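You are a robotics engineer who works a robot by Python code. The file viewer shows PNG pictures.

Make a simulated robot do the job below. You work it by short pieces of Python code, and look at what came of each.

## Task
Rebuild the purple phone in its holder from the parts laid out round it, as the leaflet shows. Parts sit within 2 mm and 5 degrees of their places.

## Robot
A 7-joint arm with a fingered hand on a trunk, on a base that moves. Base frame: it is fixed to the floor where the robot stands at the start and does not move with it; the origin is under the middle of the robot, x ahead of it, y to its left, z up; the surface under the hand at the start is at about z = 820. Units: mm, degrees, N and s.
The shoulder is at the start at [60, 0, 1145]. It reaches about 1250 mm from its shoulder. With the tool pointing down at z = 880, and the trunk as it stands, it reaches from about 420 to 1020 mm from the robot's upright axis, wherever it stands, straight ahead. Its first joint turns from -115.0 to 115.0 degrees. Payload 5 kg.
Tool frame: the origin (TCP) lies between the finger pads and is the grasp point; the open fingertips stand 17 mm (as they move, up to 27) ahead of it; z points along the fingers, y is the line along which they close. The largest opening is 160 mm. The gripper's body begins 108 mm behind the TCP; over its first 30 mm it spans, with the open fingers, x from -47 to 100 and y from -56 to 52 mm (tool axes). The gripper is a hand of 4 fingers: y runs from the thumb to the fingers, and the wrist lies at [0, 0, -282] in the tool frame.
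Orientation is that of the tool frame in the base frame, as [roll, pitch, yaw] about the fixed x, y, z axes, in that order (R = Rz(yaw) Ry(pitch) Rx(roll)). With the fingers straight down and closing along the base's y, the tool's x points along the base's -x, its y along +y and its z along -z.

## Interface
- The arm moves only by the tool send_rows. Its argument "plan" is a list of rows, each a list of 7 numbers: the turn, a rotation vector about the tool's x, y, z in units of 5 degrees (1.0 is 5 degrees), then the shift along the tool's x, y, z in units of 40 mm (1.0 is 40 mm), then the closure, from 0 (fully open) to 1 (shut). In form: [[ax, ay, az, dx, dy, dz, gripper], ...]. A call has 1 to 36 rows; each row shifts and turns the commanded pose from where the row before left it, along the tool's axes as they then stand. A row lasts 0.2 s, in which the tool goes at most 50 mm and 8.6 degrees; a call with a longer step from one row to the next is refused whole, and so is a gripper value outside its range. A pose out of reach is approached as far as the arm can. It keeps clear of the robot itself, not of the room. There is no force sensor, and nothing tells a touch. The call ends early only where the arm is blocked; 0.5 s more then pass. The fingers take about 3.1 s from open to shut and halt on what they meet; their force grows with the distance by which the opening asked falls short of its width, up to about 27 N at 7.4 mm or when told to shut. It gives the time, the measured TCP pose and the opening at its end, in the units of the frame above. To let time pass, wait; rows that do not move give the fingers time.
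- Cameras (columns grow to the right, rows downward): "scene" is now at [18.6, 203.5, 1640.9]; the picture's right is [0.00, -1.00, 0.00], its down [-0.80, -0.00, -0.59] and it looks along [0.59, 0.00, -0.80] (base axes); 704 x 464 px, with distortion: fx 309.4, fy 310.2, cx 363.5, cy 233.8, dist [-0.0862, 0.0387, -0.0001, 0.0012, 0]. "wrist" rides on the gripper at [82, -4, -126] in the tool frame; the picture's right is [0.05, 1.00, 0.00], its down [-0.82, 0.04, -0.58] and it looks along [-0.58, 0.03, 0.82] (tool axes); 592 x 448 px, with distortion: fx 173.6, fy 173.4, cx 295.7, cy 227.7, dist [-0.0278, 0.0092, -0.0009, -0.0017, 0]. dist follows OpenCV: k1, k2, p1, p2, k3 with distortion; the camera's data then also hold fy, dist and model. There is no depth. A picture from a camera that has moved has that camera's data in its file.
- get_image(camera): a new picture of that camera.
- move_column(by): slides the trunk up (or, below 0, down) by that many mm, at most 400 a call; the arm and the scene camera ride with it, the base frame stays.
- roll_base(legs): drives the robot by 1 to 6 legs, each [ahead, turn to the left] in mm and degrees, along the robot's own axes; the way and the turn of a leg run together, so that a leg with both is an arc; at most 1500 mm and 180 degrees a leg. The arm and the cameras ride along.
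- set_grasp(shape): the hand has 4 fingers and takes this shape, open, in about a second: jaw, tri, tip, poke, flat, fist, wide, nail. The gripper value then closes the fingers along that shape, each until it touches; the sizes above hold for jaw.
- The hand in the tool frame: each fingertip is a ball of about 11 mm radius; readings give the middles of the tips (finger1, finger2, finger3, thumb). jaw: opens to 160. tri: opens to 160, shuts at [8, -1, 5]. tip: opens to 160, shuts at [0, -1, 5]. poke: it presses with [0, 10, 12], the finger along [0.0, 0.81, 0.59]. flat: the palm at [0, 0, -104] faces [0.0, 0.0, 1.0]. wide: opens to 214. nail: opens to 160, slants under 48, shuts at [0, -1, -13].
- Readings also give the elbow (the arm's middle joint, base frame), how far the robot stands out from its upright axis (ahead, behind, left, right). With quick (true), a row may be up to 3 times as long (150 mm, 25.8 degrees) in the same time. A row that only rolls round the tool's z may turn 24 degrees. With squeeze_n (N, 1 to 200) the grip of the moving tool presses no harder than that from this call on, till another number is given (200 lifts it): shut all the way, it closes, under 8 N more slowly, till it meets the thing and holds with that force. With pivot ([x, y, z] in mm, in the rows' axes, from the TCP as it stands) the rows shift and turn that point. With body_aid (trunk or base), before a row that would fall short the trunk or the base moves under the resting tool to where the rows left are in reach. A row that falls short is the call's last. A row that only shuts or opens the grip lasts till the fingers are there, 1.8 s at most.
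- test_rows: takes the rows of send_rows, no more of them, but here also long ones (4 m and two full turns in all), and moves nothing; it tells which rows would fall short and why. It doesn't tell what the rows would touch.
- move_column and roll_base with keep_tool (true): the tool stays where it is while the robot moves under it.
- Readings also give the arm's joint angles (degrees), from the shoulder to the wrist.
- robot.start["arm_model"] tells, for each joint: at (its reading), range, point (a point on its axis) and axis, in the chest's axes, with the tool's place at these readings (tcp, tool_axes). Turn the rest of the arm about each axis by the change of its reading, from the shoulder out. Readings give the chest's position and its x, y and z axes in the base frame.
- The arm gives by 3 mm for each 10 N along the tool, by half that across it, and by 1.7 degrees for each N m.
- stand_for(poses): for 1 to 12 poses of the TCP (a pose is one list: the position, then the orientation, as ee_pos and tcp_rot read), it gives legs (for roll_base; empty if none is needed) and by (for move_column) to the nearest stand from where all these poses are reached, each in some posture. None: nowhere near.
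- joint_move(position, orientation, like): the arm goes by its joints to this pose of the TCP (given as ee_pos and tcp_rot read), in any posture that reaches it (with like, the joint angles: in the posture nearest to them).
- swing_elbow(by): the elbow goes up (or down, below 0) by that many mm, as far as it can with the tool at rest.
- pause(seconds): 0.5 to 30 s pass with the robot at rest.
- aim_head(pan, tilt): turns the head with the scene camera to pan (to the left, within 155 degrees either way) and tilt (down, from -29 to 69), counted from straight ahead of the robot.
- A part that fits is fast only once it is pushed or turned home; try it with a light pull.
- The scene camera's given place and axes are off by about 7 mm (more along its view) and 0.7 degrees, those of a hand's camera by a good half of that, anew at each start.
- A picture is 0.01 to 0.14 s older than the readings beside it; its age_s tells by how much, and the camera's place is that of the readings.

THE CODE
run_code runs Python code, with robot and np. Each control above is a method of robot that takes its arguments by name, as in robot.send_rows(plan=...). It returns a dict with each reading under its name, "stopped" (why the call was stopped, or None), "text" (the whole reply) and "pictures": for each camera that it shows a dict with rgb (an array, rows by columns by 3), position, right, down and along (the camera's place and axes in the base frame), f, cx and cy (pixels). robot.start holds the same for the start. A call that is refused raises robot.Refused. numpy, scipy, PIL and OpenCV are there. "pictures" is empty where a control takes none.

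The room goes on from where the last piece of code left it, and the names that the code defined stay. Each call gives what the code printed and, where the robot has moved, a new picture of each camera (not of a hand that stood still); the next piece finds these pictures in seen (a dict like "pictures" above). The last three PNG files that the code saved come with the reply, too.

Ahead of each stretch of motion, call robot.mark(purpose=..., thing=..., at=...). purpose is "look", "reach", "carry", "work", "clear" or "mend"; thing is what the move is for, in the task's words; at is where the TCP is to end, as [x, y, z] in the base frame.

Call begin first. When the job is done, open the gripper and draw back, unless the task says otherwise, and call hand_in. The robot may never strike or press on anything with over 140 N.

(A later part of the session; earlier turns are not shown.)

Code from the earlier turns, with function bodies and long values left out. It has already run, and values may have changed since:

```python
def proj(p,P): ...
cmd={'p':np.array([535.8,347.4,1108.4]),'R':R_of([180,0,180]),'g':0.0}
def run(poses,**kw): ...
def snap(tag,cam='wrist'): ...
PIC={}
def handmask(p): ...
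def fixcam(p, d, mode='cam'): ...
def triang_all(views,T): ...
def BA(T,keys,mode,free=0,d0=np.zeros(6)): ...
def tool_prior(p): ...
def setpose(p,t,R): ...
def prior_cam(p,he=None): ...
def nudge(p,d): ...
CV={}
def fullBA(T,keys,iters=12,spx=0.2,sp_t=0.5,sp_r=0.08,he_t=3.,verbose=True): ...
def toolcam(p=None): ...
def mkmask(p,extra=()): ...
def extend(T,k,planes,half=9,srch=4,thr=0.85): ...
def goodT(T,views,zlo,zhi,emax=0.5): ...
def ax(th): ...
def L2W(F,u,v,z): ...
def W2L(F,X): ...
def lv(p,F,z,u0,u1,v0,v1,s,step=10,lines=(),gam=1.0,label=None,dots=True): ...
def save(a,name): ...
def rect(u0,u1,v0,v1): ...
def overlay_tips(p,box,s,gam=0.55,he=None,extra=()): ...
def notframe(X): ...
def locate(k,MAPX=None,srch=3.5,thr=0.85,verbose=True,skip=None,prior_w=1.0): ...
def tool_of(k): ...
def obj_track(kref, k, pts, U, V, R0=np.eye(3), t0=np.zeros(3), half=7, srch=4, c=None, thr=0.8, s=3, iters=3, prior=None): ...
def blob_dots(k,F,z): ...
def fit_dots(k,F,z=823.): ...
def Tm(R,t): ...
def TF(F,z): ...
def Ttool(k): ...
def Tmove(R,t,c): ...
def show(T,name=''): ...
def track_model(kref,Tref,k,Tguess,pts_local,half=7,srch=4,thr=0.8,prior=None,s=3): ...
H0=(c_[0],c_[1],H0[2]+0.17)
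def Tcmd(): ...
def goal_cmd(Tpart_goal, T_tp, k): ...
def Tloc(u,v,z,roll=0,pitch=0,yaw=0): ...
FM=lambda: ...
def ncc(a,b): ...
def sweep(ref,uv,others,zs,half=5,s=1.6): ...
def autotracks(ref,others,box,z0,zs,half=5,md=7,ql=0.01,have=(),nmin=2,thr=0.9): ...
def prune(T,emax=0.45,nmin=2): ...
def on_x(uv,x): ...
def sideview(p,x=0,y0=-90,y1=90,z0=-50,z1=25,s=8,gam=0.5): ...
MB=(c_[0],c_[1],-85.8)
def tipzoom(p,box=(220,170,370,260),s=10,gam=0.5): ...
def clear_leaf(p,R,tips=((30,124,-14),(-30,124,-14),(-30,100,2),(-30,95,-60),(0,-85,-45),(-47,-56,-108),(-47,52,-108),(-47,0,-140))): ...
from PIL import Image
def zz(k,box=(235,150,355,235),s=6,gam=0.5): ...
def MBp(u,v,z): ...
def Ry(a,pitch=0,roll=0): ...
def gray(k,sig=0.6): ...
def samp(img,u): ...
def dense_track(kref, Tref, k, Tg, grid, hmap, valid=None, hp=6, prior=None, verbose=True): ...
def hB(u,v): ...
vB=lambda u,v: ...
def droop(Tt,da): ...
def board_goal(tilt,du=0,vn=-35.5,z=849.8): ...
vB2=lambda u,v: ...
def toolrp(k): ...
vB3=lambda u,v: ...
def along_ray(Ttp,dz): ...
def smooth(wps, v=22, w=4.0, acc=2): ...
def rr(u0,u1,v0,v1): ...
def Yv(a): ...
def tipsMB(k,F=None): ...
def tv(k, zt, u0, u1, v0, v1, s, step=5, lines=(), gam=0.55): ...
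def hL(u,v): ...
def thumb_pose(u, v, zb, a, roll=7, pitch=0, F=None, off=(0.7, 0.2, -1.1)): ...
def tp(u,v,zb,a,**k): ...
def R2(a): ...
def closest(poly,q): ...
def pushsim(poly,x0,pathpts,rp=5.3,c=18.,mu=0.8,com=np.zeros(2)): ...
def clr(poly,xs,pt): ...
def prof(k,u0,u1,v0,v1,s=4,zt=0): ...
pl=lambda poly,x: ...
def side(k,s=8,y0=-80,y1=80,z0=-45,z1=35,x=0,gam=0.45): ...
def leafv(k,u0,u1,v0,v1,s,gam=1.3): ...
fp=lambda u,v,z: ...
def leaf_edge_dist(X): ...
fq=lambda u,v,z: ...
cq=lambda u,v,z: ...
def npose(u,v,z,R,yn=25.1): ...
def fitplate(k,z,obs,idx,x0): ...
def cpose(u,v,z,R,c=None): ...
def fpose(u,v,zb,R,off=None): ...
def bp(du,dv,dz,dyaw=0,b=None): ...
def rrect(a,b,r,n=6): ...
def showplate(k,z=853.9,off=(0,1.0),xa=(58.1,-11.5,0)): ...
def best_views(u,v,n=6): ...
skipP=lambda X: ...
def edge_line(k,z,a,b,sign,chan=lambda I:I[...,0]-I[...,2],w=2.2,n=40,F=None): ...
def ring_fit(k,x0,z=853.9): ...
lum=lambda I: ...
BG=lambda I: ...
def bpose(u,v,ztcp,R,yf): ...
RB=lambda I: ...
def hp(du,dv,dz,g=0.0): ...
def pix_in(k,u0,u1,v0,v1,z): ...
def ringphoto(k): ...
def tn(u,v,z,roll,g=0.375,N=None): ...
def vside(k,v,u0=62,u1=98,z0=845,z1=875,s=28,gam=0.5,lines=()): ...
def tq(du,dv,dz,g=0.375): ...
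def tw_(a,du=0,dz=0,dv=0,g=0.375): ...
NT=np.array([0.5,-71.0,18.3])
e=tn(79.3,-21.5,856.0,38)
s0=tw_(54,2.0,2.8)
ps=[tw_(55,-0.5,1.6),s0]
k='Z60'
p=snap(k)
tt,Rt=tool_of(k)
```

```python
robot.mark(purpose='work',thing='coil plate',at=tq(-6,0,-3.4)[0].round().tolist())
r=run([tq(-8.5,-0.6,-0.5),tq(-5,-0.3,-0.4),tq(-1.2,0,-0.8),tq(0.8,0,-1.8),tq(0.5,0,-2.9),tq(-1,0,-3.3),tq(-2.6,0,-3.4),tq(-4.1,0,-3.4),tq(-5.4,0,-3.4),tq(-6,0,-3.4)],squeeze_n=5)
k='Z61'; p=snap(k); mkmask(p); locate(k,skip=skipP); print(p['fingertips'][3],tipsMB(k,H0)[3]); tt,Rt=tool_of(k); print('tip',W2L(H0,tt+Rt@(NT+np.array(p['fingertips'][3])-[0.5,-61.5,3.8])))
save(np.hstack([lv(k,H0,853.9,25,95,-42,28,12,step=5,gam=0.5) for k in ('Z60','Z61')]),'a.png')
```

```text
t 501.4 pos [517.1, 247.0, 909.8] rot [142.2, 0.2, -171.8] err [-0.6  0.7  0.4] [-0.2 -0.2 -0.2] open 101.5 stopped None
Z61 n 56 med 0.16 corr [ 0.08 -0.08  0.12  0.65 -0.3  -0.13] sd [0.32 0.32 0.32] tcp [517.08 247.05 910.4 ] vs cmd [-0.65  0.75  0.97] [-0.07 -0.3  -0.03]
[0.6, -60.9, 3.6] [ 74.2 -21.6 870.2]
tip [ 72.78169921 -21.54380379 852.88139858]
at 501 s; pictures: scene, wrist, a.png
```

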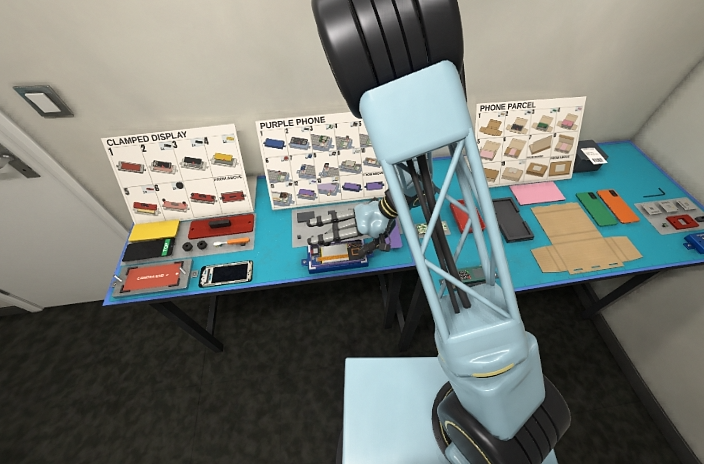

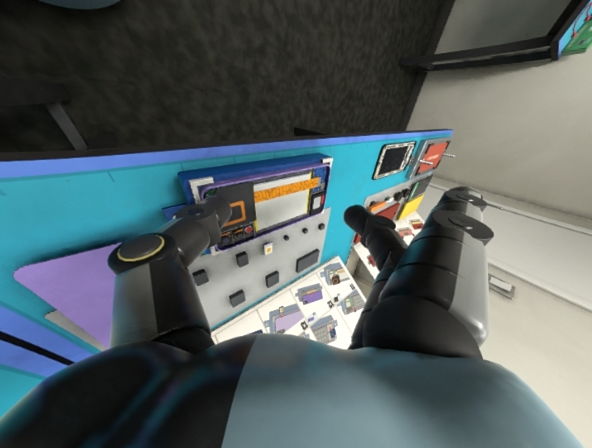

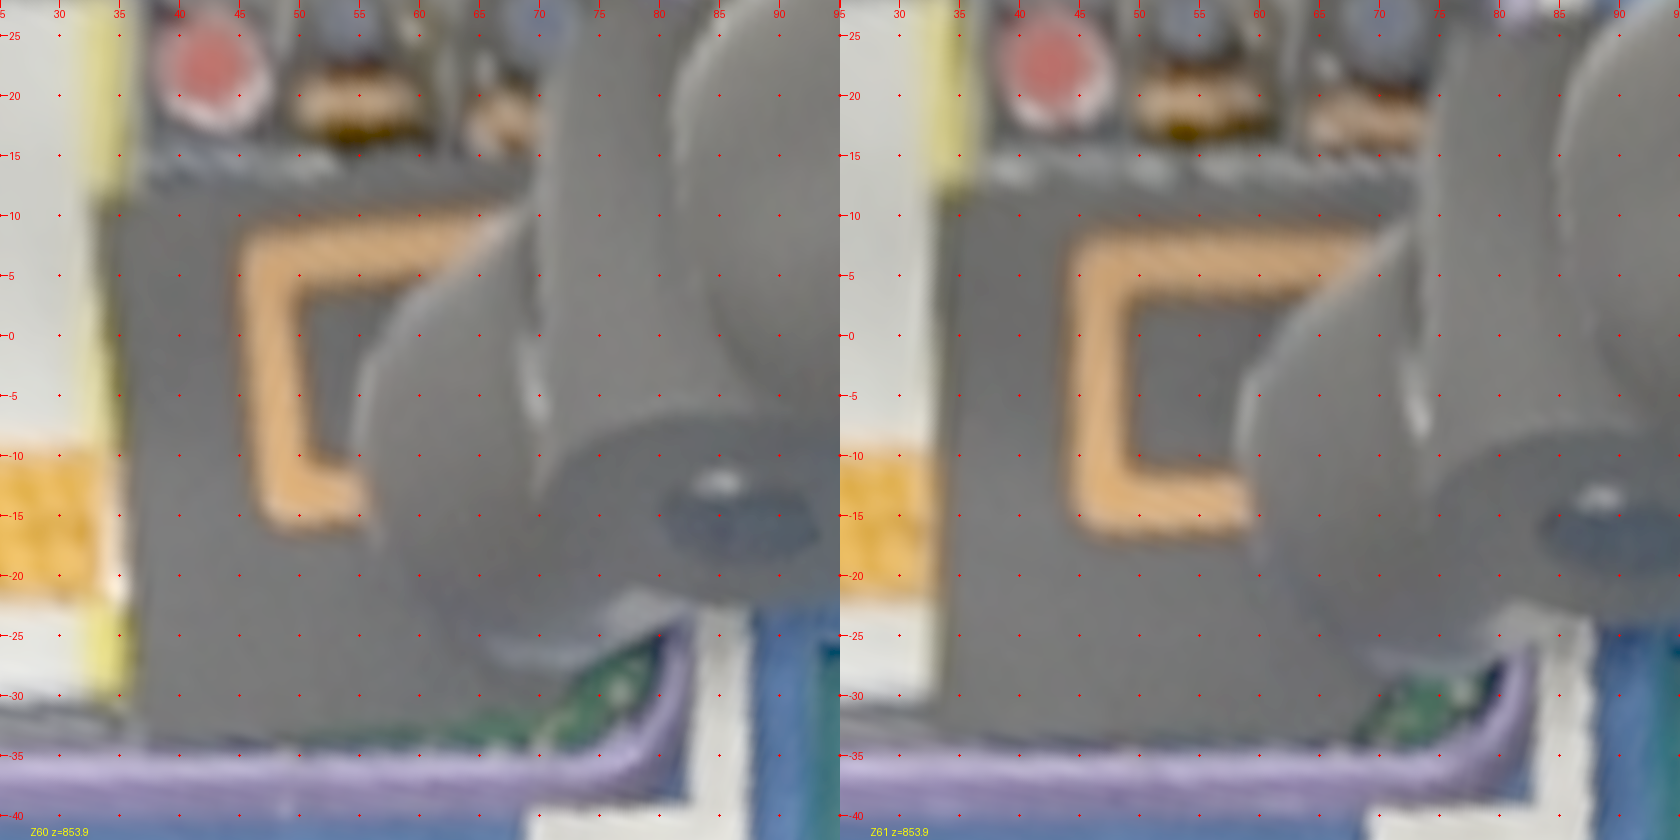

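```python
robot.mark(purpose='work',thing='coil plate',at=tq(-15.5,11,-4.1)[0].round().tolist())
ps=[tq(-4.6,0,-2.4),tq(-4.6,0.5,0),tq(-8,3,1.2),tq(-13,7,1.2),tq(-17.8,10.2,0.4),tq(-19.8,11,-1.4),tq(-20,11,-3.2),tq(-19.8,11,-4.1),tq(-18.7,11,-4.1),tq(-17.3,11,-4.1),tq(-16.1,11,-4.1),tq(-15.5,11,-4.1)]
r=run(ps,squeeze_n=15)
k='Z62'; p=snap(k); mkmask(p); locate(k,skip=skipP); print(p['fingertips'][3],tipsMB(k,H0)[3]); tt,Rt=tool_of(k); print('tip',W2L(H0,tt+Rt@(NT+np.array(p['fingertips'][3])-[0.5,-61.5,3.8])))
save(np.hstack([lv(k,H0,853.9,25,95,-42,28,12,step=5,gam=0.5) for k in ('Z61','Z62')]),'a.png')
```

```text
t 504.0 pos [526.9, 258.4, 910.3] rot [142.4, 0.2, -171.8] err [-0.3  1.1  1.6] [-0.4 -0.3 -0.2] open 99.3 stopped None
Z62 n 60 med 0.16 corr [ 0.12 -0.06  0.14  0.66 -0.25 -0.2 ] sd [0.25 0.28 0.27] tcp [527.82 258.51 910.76] vs cmd [0.59 1.2  2.03] [-0.27 -0.34 -0.01]
[0.5, -61.0, 4.1] [ 64.3  -9.2 870.2]
tip [ 62.98507963  -9.12395342 852.93693866]
at 504 s; pictures: scene, wrist, a.png
```

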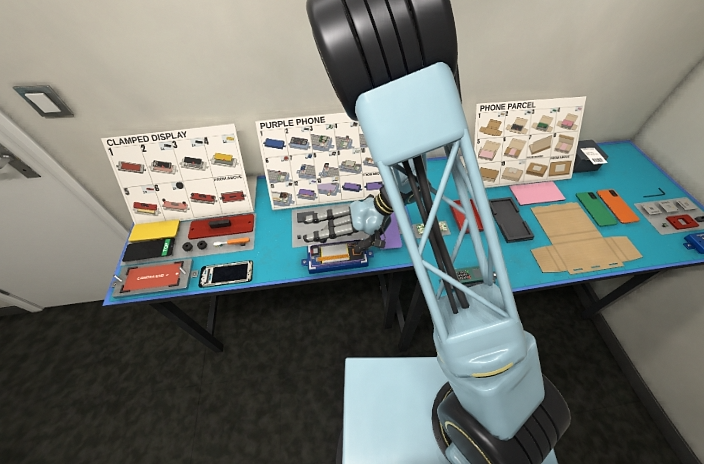

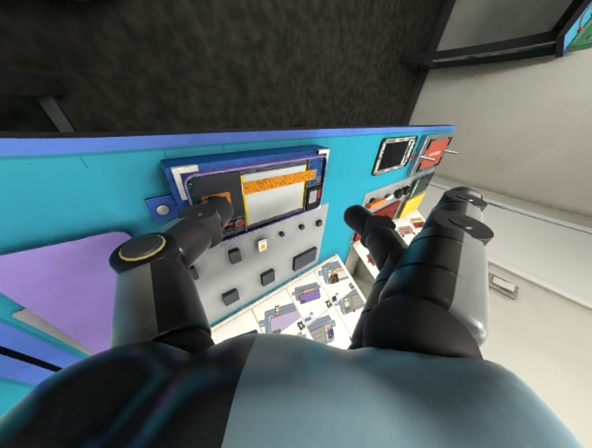

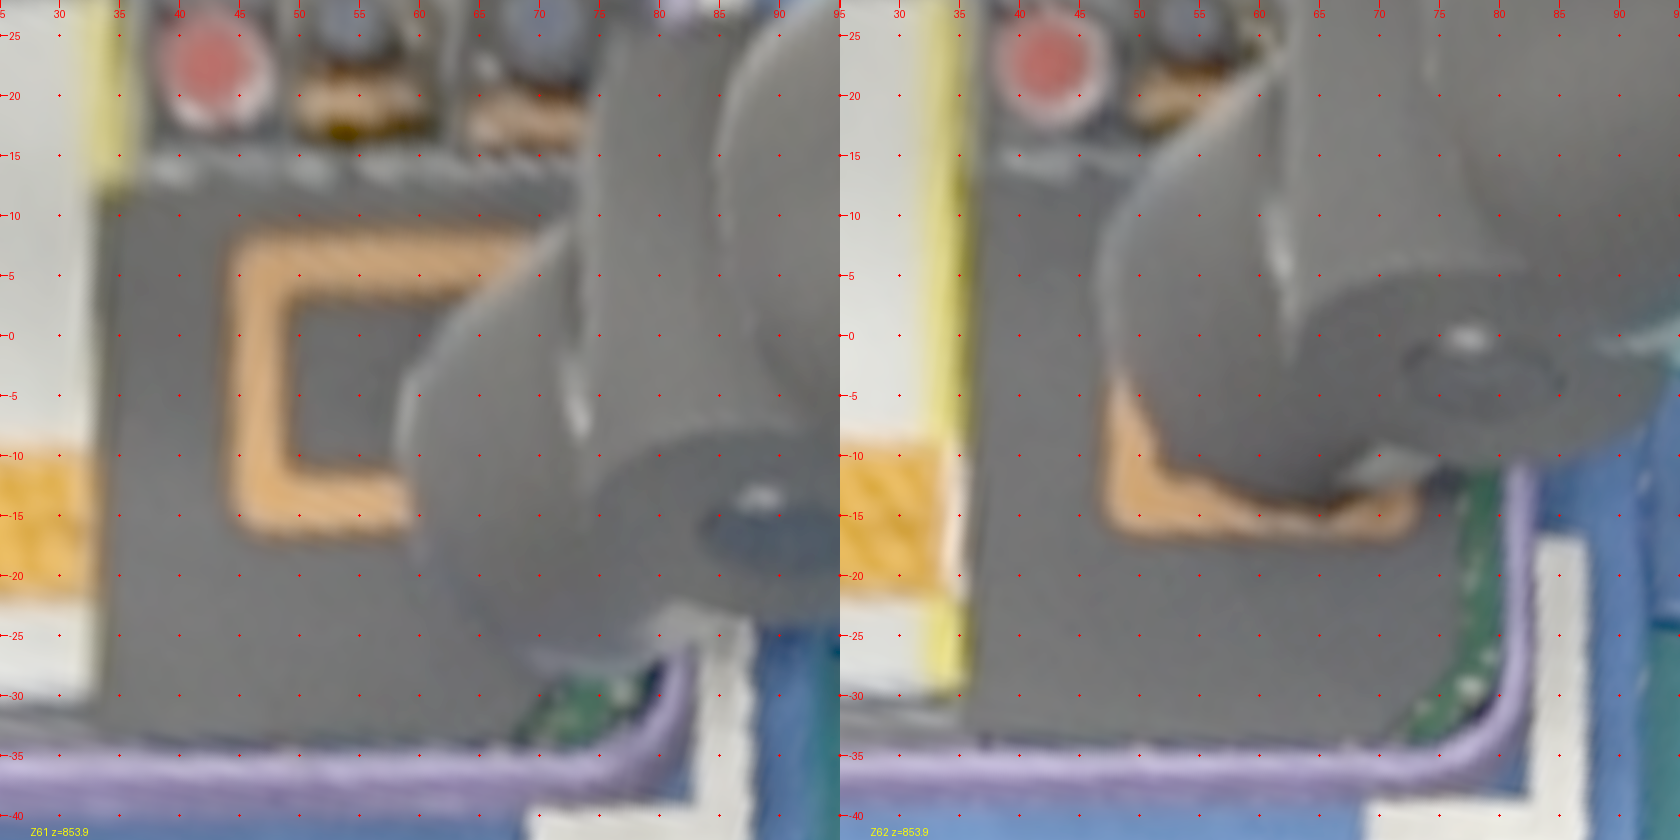

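```python
robot.mark(purpose='work',thing='coil plate',at=tq(-13.2,11.9,-4.1)[0].round().tolist())
r=run([tq(-14.8,11.3,-4.1),tq(-13.8,11.7,-4.1),tq(-13.2,11.9,-4.1)],squeeze_n=15)
k='Z63'; p=snap(k); mkmask(p); locate(k,skip=skipP); print(p['fingertips'][3],tipsMB(k,H0)[3])
save(np.hstack([lv(k,H0,853.9,25,95,-42,28,12,step=5,gam=0.5) for k in ('Z62','Z63')]),'a.png')
```

```text
t 504.9 pos [528.3, 256.2, 910.2] rot [142.7, 0.3, -171.9] err [-0.2  1.   1.5] [-0.6 -0.4 -0.3] open 100.3 stopped None
Z63 n 63 med 0.18 corr [ 0.16 -0.06  0.17  0.53 -0.26 -0.18] sd [0.27 0.3  0.31] tcp [528.31 256.24 911.62] vs cmd [-0.15  1.08  2.88] [-0.41 -0.38 -0.02]
[0.0, -62.0, 4.0] [ 67.6  -8.6 870.7]
at 505 s; pictures: scene, wrist, a.png
```

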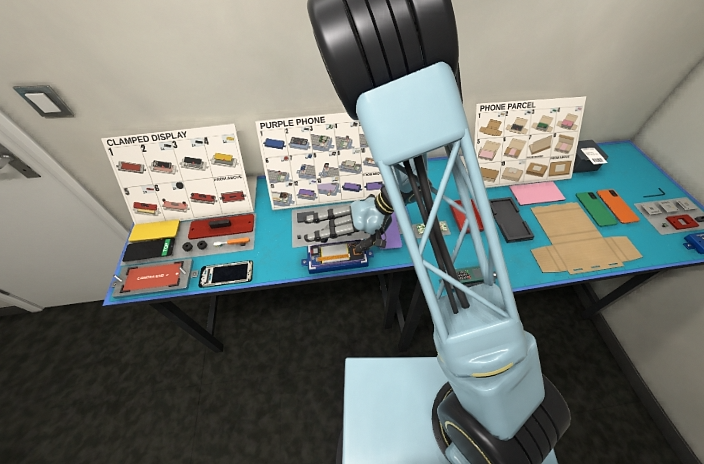

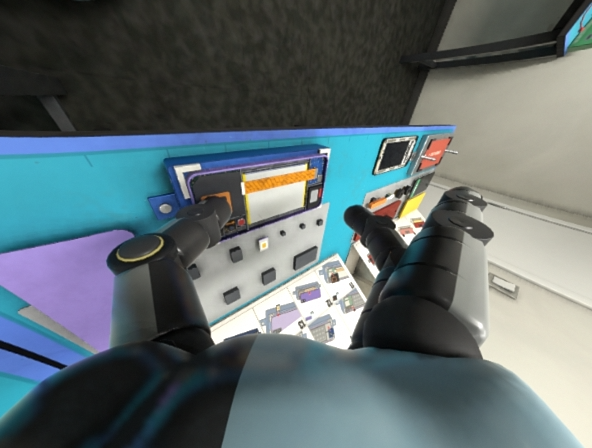

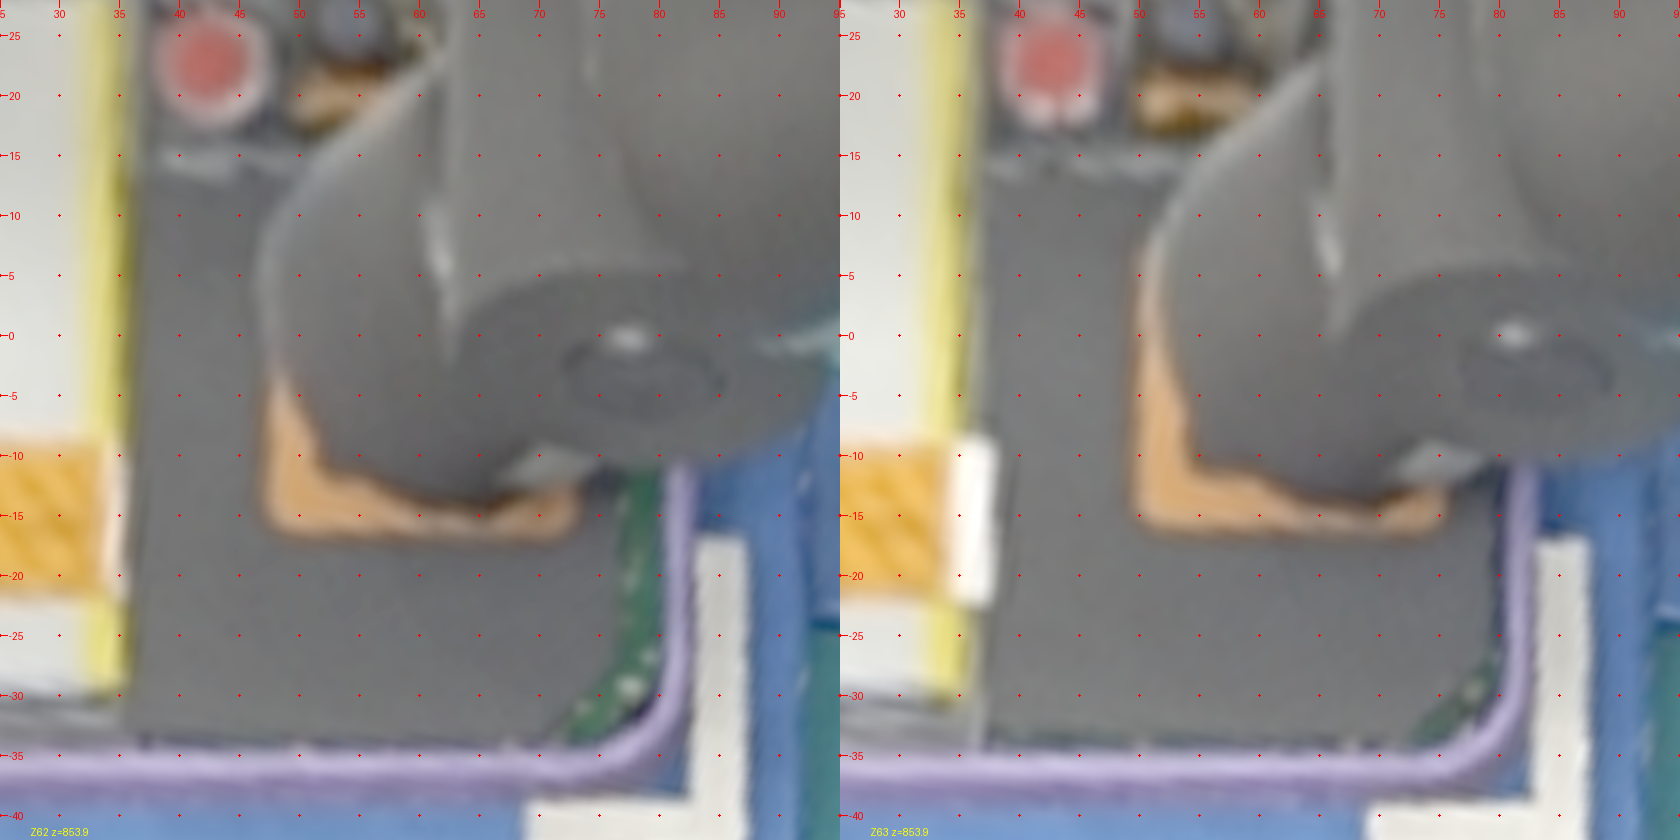

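```python
robot.mark(purpose='work',thing='coil plate',at=tq(-13.5,11.9,-7.6)[0].round().tolist())
r=run([tq(-13.3,11.9,-5.2),tq(-13.4,11.9,-6.6),tq(-13.5,11.9,-7.6),tq(-13.5,11.9,-7.6),tq(-13.5,11.9,-5),tq(-13.5,11.9,-1.5),tq(-12,13,4),tq(-9,16,10)],squeeze_n=15)
k='Z64'; p=snap(k); mkmask(p); locate(k,skip=skipP); print(p['fingertips'][3],tipsMB(k,H0)[3])
save(lv(k,H0,853.9,-95,100,-48,48,8,gam=0.6,dots=False),'a.png')
save(np.hstack([lv(k,MB,830.4,125,265,-185,60,4,gam=0.8) for k in ('Z46','Z43','Z22')]),'b.png')
print(MB,W2L(MB,L2W(H0,0,0,0)),robot.start['arm_model'])
```

```text
t 507.0 pos [532.3, 251.9, 924.9] rot [142.2, 0.2, -171.8] err [-0.8  0.3  2.1] [-0.2 -0.2 -0.2] open 102.6 stopped None
Z64 n 68 med 0.16 corr [ 0.06 -0.    0.13  0.9  -0.11 -1.16] sd [0.26 0.29 0.31] tcp [533.49 252.11 923.89] vs cmd [0.37 0.5  1.06] [-0.09 -0.26 -0.02]
[0.0, -64.1, 4.7] [ 73.4  -4.1 880.8]
(np.float64(710.1162356303025), np.float64(306.38056812989436), -85.8) [  15.22387546 -177.76421775    0.        ] {'at': [-13.75, 18.08, 26.89, 107.54, -9.67, 56.61, -45.15], 'range': [[-112.0, 112.0], [-18.0, 155.0], [-147.0, 147.0], [2.0, 147.0], [-164.0, 164.0], [-115.0, 115.0], [-172.0, 172.0]], 'point': [[59.9, -0.2, -99.9], [59.9, -0.2, 0.1], [105.1, 10.8, 142.5], [241.3, 64.2, 462.7], [350.3, 162.4, 417.1], [535.8, 347.0, 244.7], [535.8, 347.0, 174.7]], 'axis': [[0.0001, 0.0002, -1.0], [-0.2377, 0.9713, 0.0002], [0.3014, 0.0736, 0.9507], [-0.6296, 0.7641, 0.1404], [0.592, 0.5889, -0.5502], [-0.7052, 0.709, 0.0001], [0.0, 0.0001, -1.0]], 'slides': [False, False, False, False, False, False, False], 'tcp': [535.8, 347.0, -37.0], 'tool_axes': [[-1.0, 0.0, 0.0], [0.0, 1.0, 0.0001], [0.0, 0.0001, -1.0]]}
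at 507 s; pictures: scene, wrist, a.png, b.png
```

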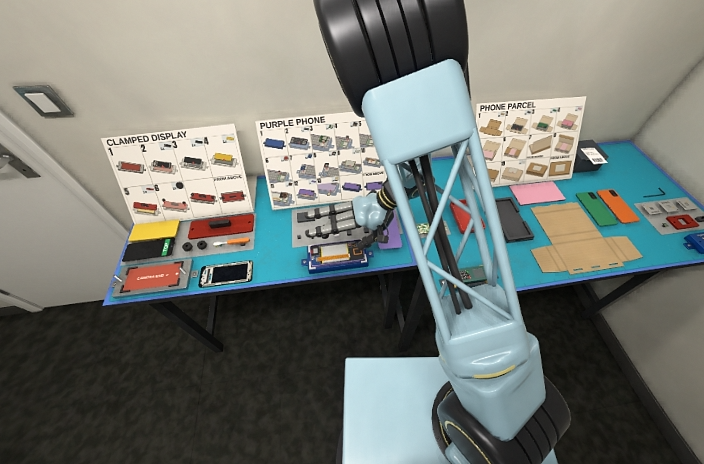

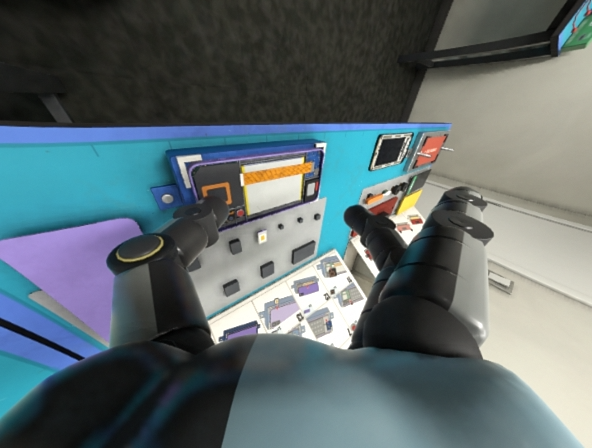

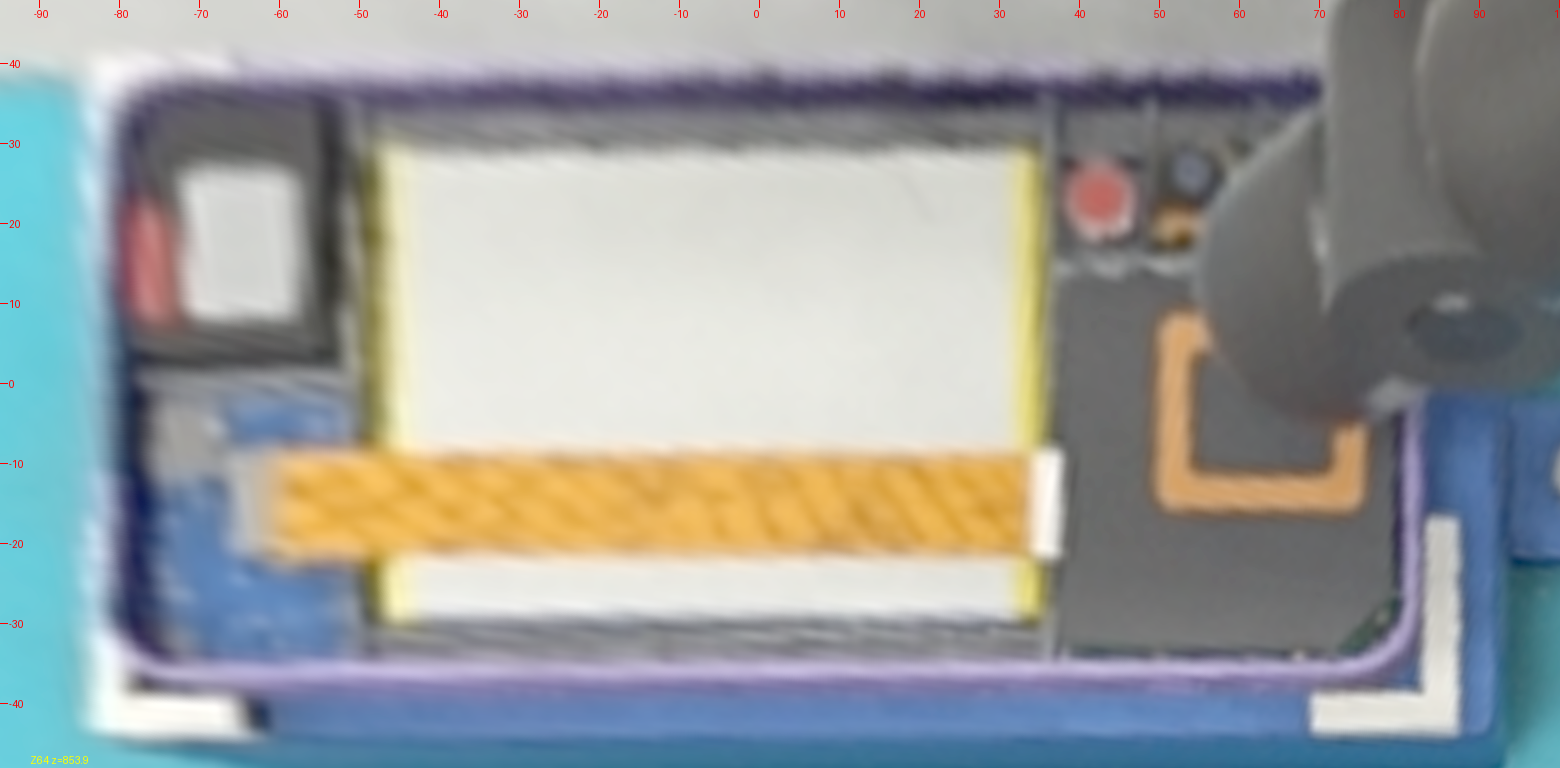

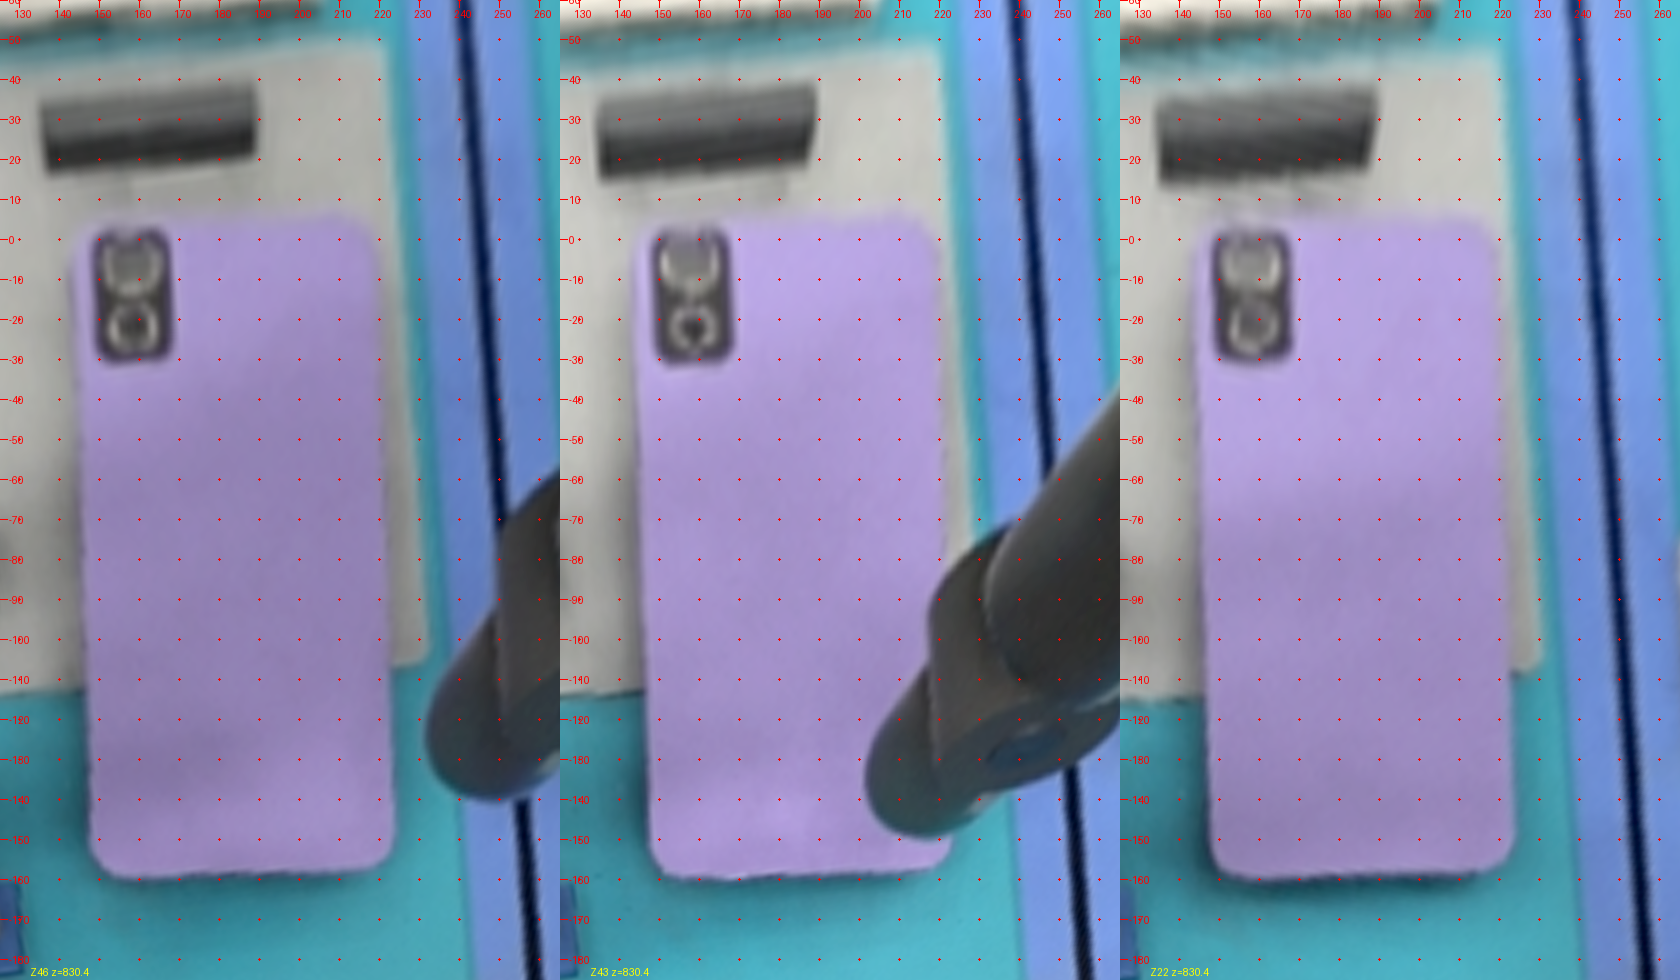

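```python
PUR=lambda I:(I[...,0]+I[...,2])/2-I[...,1]
def cover_fit(k,F,z,x0,L=164.0,W=76.0,sides='LRNF',w=3.0,vr=None,verbose=True):
    # x0: centre u,v and yaw of the long axis relative to +v
    x=np.array(x0,float); R=R2(x[2]); P=lambda a,b:x[:2]+R@np.array([a,b]); o={}
    vr=vr or (-65,40)
    if 'L' in sides: o['L']=edge_line(k,z,P(-W/2,vr[1]),P(-W/2,vr[0]),1,PUR,w,60,F)
    if 'R' in sides: o['R']=edge_line(k,z,P(W/2,vr[0]),P(W/2,vr[1]),1,PUR,w,60,F)
    if 'N' in sides: o['N']=edge_line(k,z,P(-24,-L/2),P(24,-L/2),1,PUR,w,30,F)
    if 'F' in sides: o['F']=edge_line(k,z,P(24,L/2),P(-3,L/2),1,PUR,w,30,F)
    d={s:(R.T@(q[0]-x[:2])).round(2) for s,q in o.items()}
    if verbose: print(k,{s:(float(d[s][0 if s in 'LR' else 1]),round(float((o[s][1]+45)%90-45),2)) for s in o})
    return d,o
for k in ('Z46','Z22','Z25','Z38','Z16','Z49'):
    try: cover_fit(k,MB,830.4,[183.4,-76.7,1.6])
    except Exception as e: print(k,e)
```

```text
Z46 {'L': (-37.83, 1.49), 'R': (38.2, 1.86), 'N': (-82.14, 1.6), 'F': (82.07, 1.5)}
Z22 {'L': (-38.04, 1.53), 'R': (38.15, 1.77), 'N': (-82.49, 1.67), 'F': (82.03, 1.17)}
Z25 {'L': (-38.14, 1.5), 'R': (38.17, 1.39), 'N': (-82.34, 1.6), 'F': (82.15, 1.56)}
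Z38 {'L': (-37.94, 1.62), 'R': (37.99, 1.76), 'N': (-82.12, 2.21), 'F': (82.14, 1.64)}
Z16 {'L': (-38.06, 1.49), 'R': (38.09, 1.69), 'N': (-82.2, 1.83), 'F': (82.19, 1.98)}
Z49 {'L': (-37.92, 1.56), 'R': (37.81, 1.8), 'N': (-82.31, 2.17), 'F': (81.84, 2.28)}
at 507 s; pictures: none, as the robot has not moved
```

```python
ps=snap('S70','scene'); pw=snap('W70')
Image.fromarray(ps['rgb']).resize((1408,928),Image.LANCZOS).save('a.png')
Image.fromarray(pw['rgb']).resize((1184,896),Image.LANCZOS).save('b.png')
ims=[leafv(k,-230,230,-170,170,3) for k in ['K15']]
Image.fromarray(ims[0]).save('c.png')
print(list(CV.keys()))
```

```text
['W0', 'A', 'B', 'C', 'D', 'E', 'F1', 'F2', 'F3', 'G', 'F4', 'G2', 'F5', 'F6', 'G3', 'G3b', 'G4', 'G5', 'G6', 'G7', 'G8', 'G9', 'G10', 'G11', 'H1', 'H2', 'H3', 'H4', 'H5', 'H6', 'I2', 'I1', 'J1', 'J1b', 'J2', 'J3', 'J4', 'J5', 'J6', 'J7', 'K1', 'K2', 'K3', 'K4', 'K5', 'K6', 'K7', 'K8', 'K9', 'K10', 'K11', 'K12', 'K13', 'K14', 'K15', 'K16', 'L1', 'L2', 'L3', 'L4', 'L5', 'M1', 'M2', 'M3', 'M4', 'M5', 'M6', 'M7', 'M8', 'N1', 'N2', 'N3', 'N4', 'N5', 'N6', 'N7', 'N8', 'N9', 'N10', 'N11', 'N12', 'O1', 'O2', 'O3', 'O4', 'O5', 'O6', 'O7', 'O8', 'P1', 'P2', 'P3', 'P4', 'P5', 'P6', 'Q1', 'Q2', 'Q5', 'Q6', 'Q7', 'Q8', 'R1', 'R2', 'R3', 'R5', 'R4', 'R6', 'R7', 'R8', 'R9', 'R10', 'R11', 'R12', 'R13', 'R14', 'S1', 'S2', 'S3', 'S4', 'S5', 'V2', 'V3', 'V4', 'V5', 'V6', 'V7', 'V8', 'V1', 'V9', 'V10', 'V11', 'W1', 'W2', 'W3', 'W4', 'W5', 'W6', 'W7', 'W8', 'W9', 'W10', 'W11', 'X1', 'X2', 'X3', 'X4', 'X5', 'X6', 'X7', 'X8', 'X9', 'Y1', 'Y2', 'Y3', 'Y4', 'Y5', 'Y6', 'Y7', 'Y8', 'Y11', 'Y12', 'Y13', 'Y14', 'Y15', 'Y16', 'Y17', 'Z1', 'Z2', 'Z3', 'Z4', 'Z5', 'Z6', 'Z7', 'Z8', 'Z9', 'Z10', 'Z11', 'Z12', 'Z13', 'Z14', 'Z15', 'Z16', 'Z17', 'Z18', 'Z19', 'Z20', 'Z21', 'Z22',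 'Z23', 'Z24', 'Z25', 'Z26', 'Z27', 'Z28', 'Z29', 'Z30', 'Z31', 'Z32', 'Z33', 'Z34', 'Z35', 'Z360', 'Z361', 'Z362', 'Z363', 'Z364', 'Z37', 'Z38', 'Z39', 'Z40', 'Z41', 'Z42', 'Z43', 'Z44', 'Z45', 'Z46', 'Z460', 'Z461', 'Z462', 'Z463', 'Z47', 'Z48', 'Z49', 'Z50', 'Z51', 'Z52', 'Z53', 'Z54', 'Z55', 'Z56', 'Z57', 'Z58', 'Z59', 'Z60', 'Z61', 'Z62', 'Z63', 'Z64']
at 507 s; pictures: a.png, b.png, c.png
```

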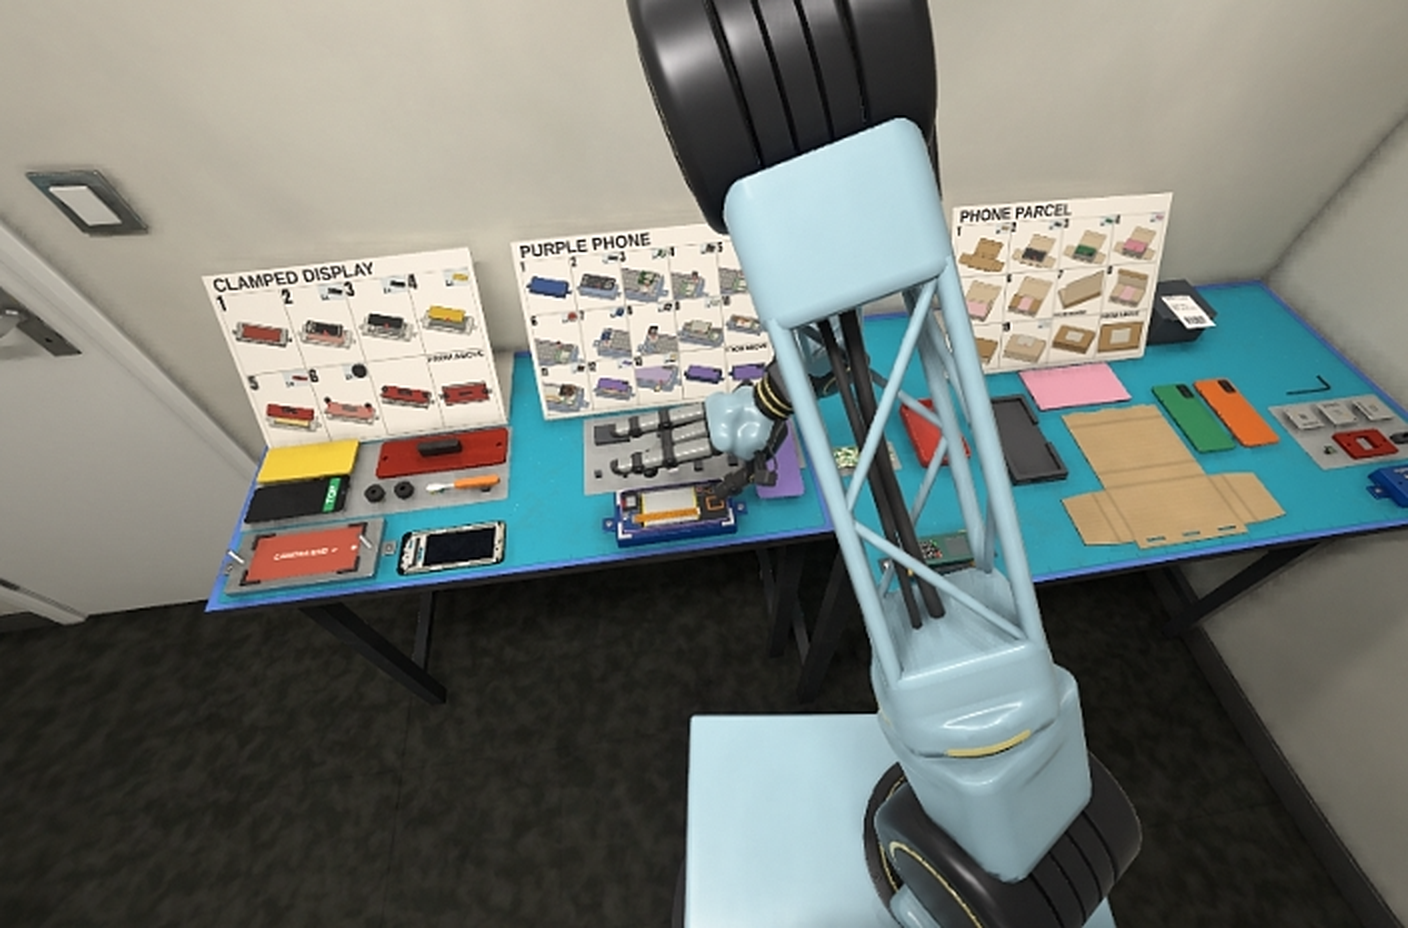

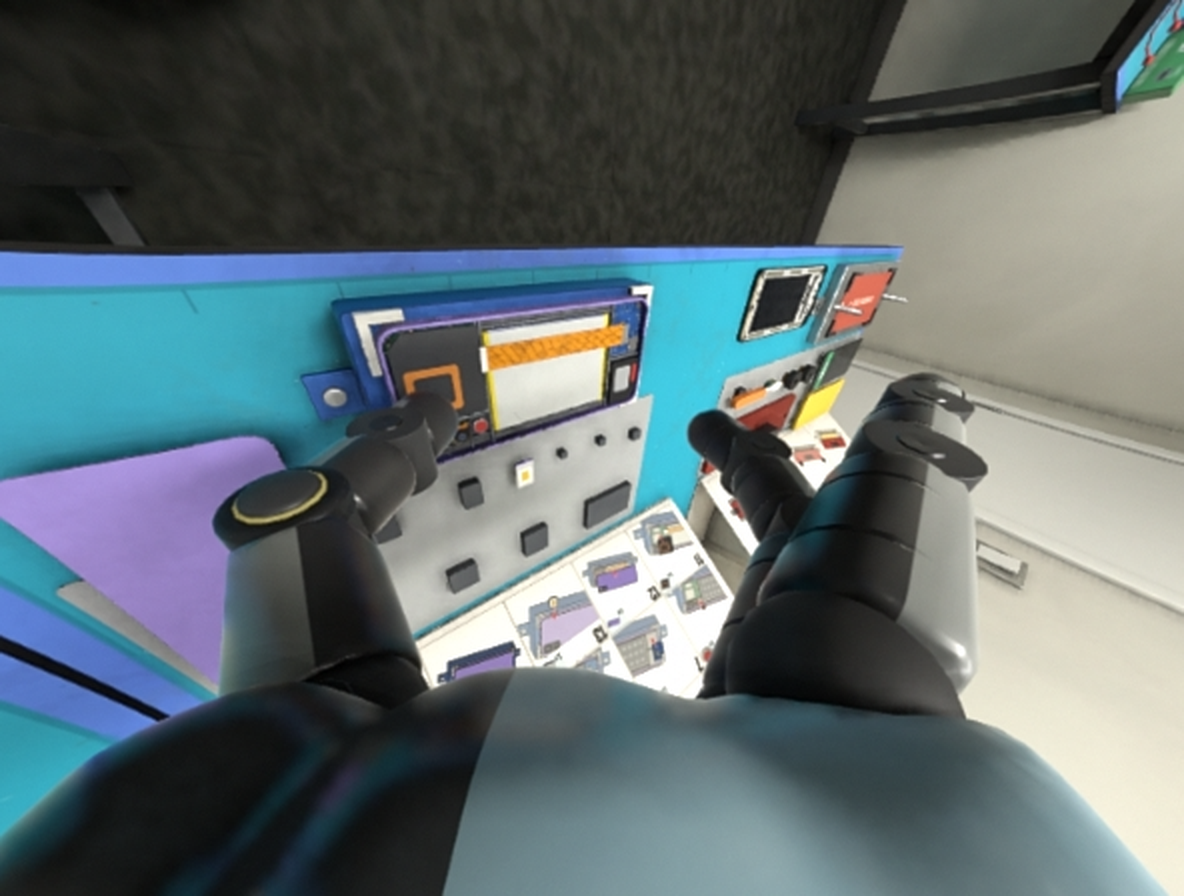

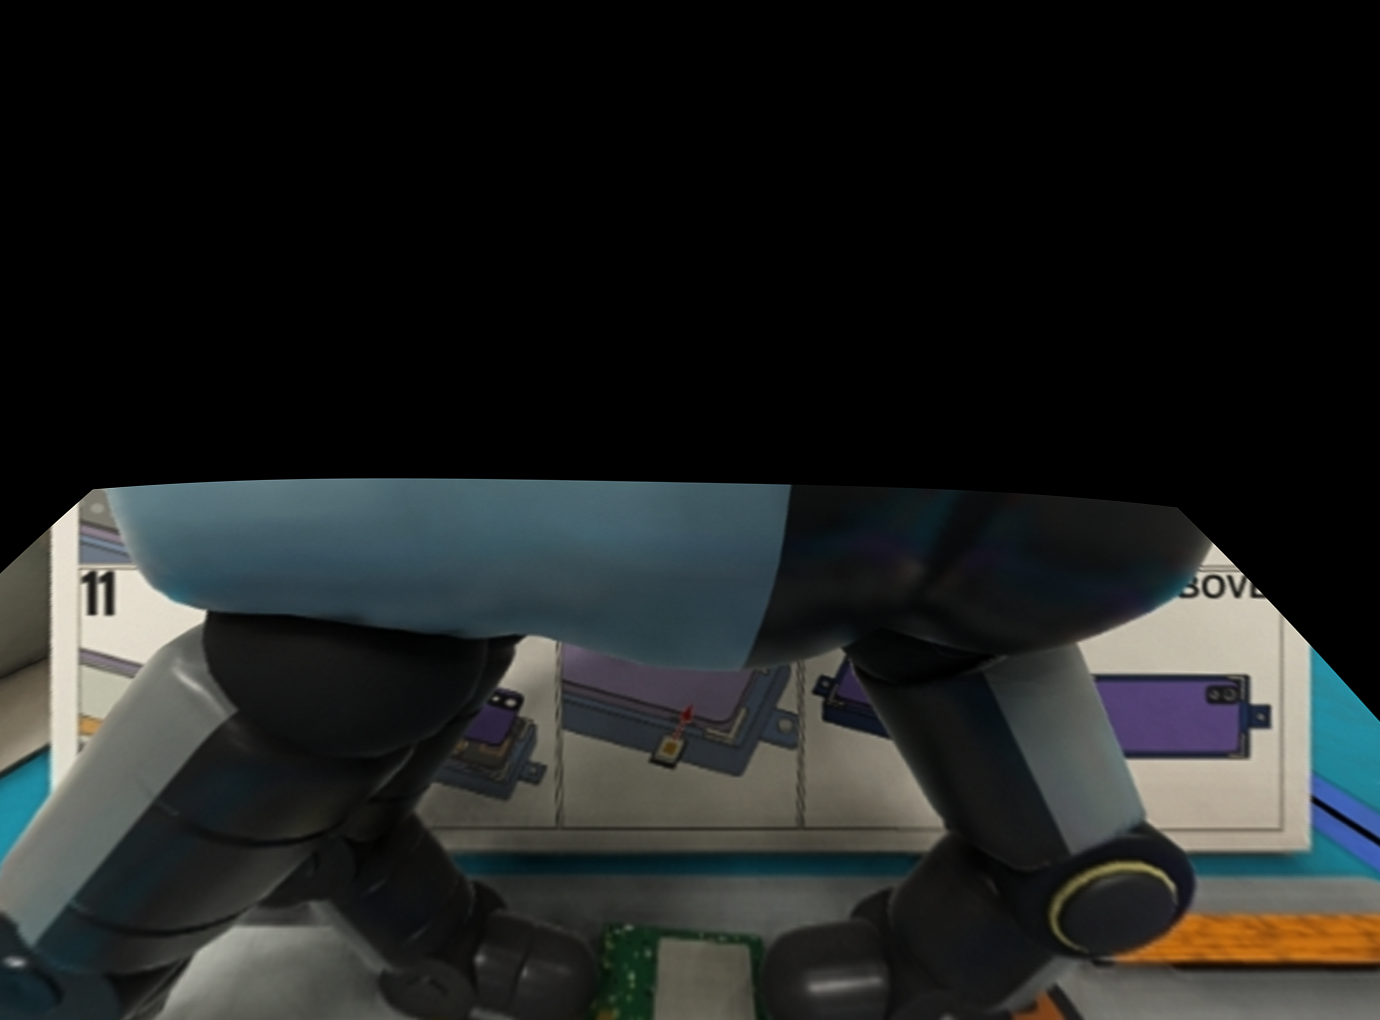

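```python
save(np.vstack([leafv(k,-220,220,-125,-5,3.2) for k in ['B','X1']]),'a.png')
# views that see the cover
cands=[]
for k,c in CV.items():
    if k not in PIC or 'rgb' not in c: continue
    try:
        pts=[MBp(u,v,830.4) for u,v in ((146,5),(220,5),(148,-159),(222,-159),(183,-77))]
        us=[proj(c,X) for X in pts]; m=handmask(PIC[k])
        ok=sum(1 for u in us if 0<u[0]<591 and 0<u[1]<447 and m[int(u[1]),int(u[0])]>0)
        cands.append((ok,round(float(np.linalg.norm(c['position']-pts[4]))),k))
    except Exception as e: pass
print(sorted(cands,key=lambda t:(-t[0],t[1]))[:25])
```

```text
[(5, 235, 'Z44'), (5, 240, 'Z43'), (5, 243, 'Z39'), (5, 245, 'Z42'), (5, 246, 'Z49'), (5, 247, 'Z38'), (5, 250, 'Z46'), (5, 250, 'Z460'), (5, 250, 'Z461'), (5, 250, 'Z462'), (5, 250, 'Z463'), (5, 251, 'Z24'), (5, 252, 'Z23'), (5, 252, 'Z48'), (5, 259, 'Z22'), (5, 260, 'Z47'), (5, 261, 'Z18'), (5, 261, 'Z26'), (5, 264, 'Z17'), (5, 265, 'Z16'), (5, 266, 'Z21'), (5, 266, 'Z25'), (5, 267, 'Z19'), (5, 268, 'Z20'), (5, 272, 'Z27')]
at 507 s; pictures: a.png
```

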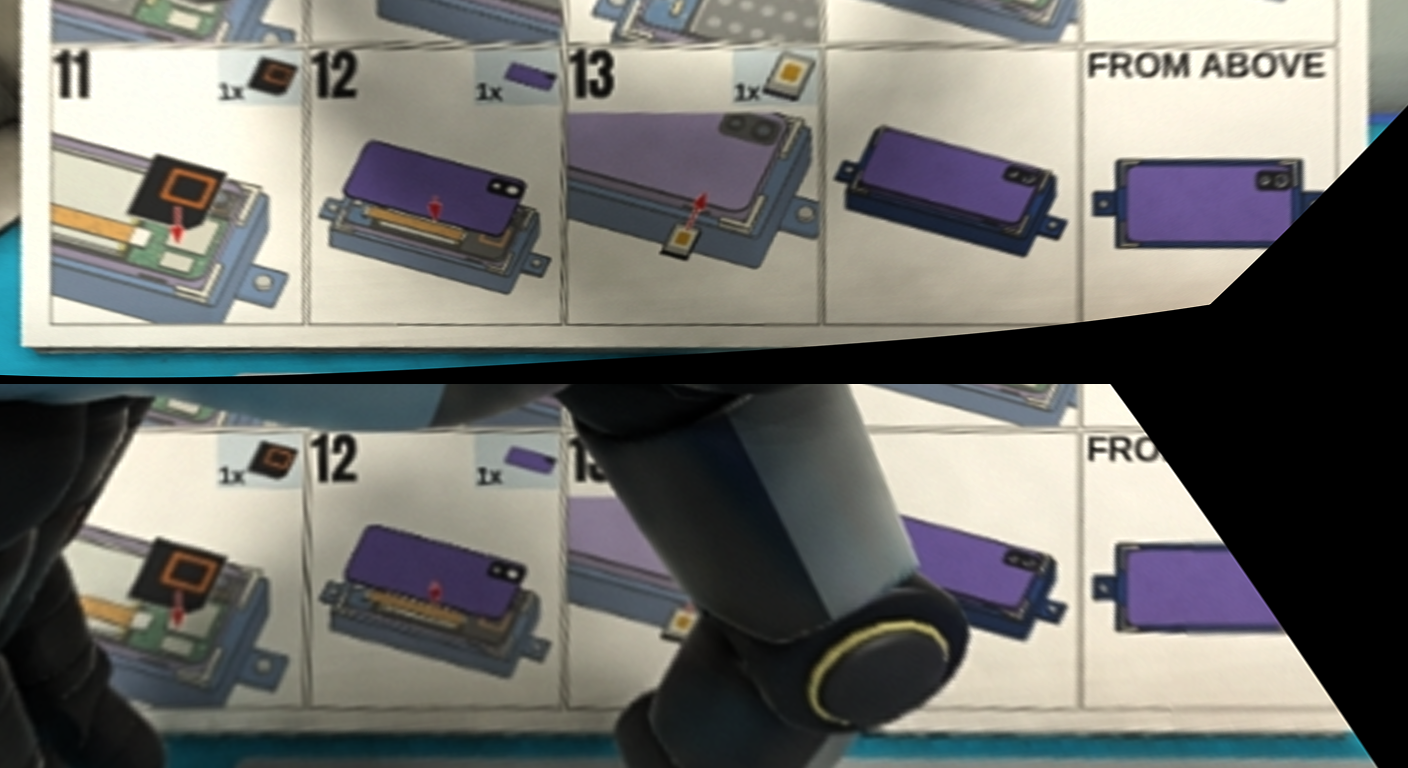

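```python
save(np.hstack([lv(k,MB,830.4,110,270,-185,60,4,step=20) for k in ['Z44','B']]),'a.png')
print(robot.start['text'][:3000])
```

```text
t: 0.0
ee_pos: [534.5, 347.7, 1108.1]
tcp_rot: [179.9, 0.1, -179.9]
opening: 160.1
shape: jaw
fingertips: [[30.1, 90.4, 7.2], [0.0, 90.0, 7.0], [-30.1, 89.4, 7.3], [0.7, -91.9, 4.4]]
joint angles: [-13.8, 18.1, 26.9, 107.5, -9.7, 56.6, -45.2]
elbow: [240.5, 65.0, 1609.4]
trunk travel left (down, up): [-500.0, 490.0]
robot x, y, heading: [-4.6, -0.4, -0.1]
stands out: [603.0, 310.0, 450.0, 350.0]
chest position: [0.1, 0.4, 1145.6]
chest axes: [[1.0, 0.0, -0.0001], [0.0, 1.0, -0.0002], [0.0001, 0.0002, 1.0]]
head pan, tilt: [0.0, 53.5]
at 507 s; pictures: a.png
```

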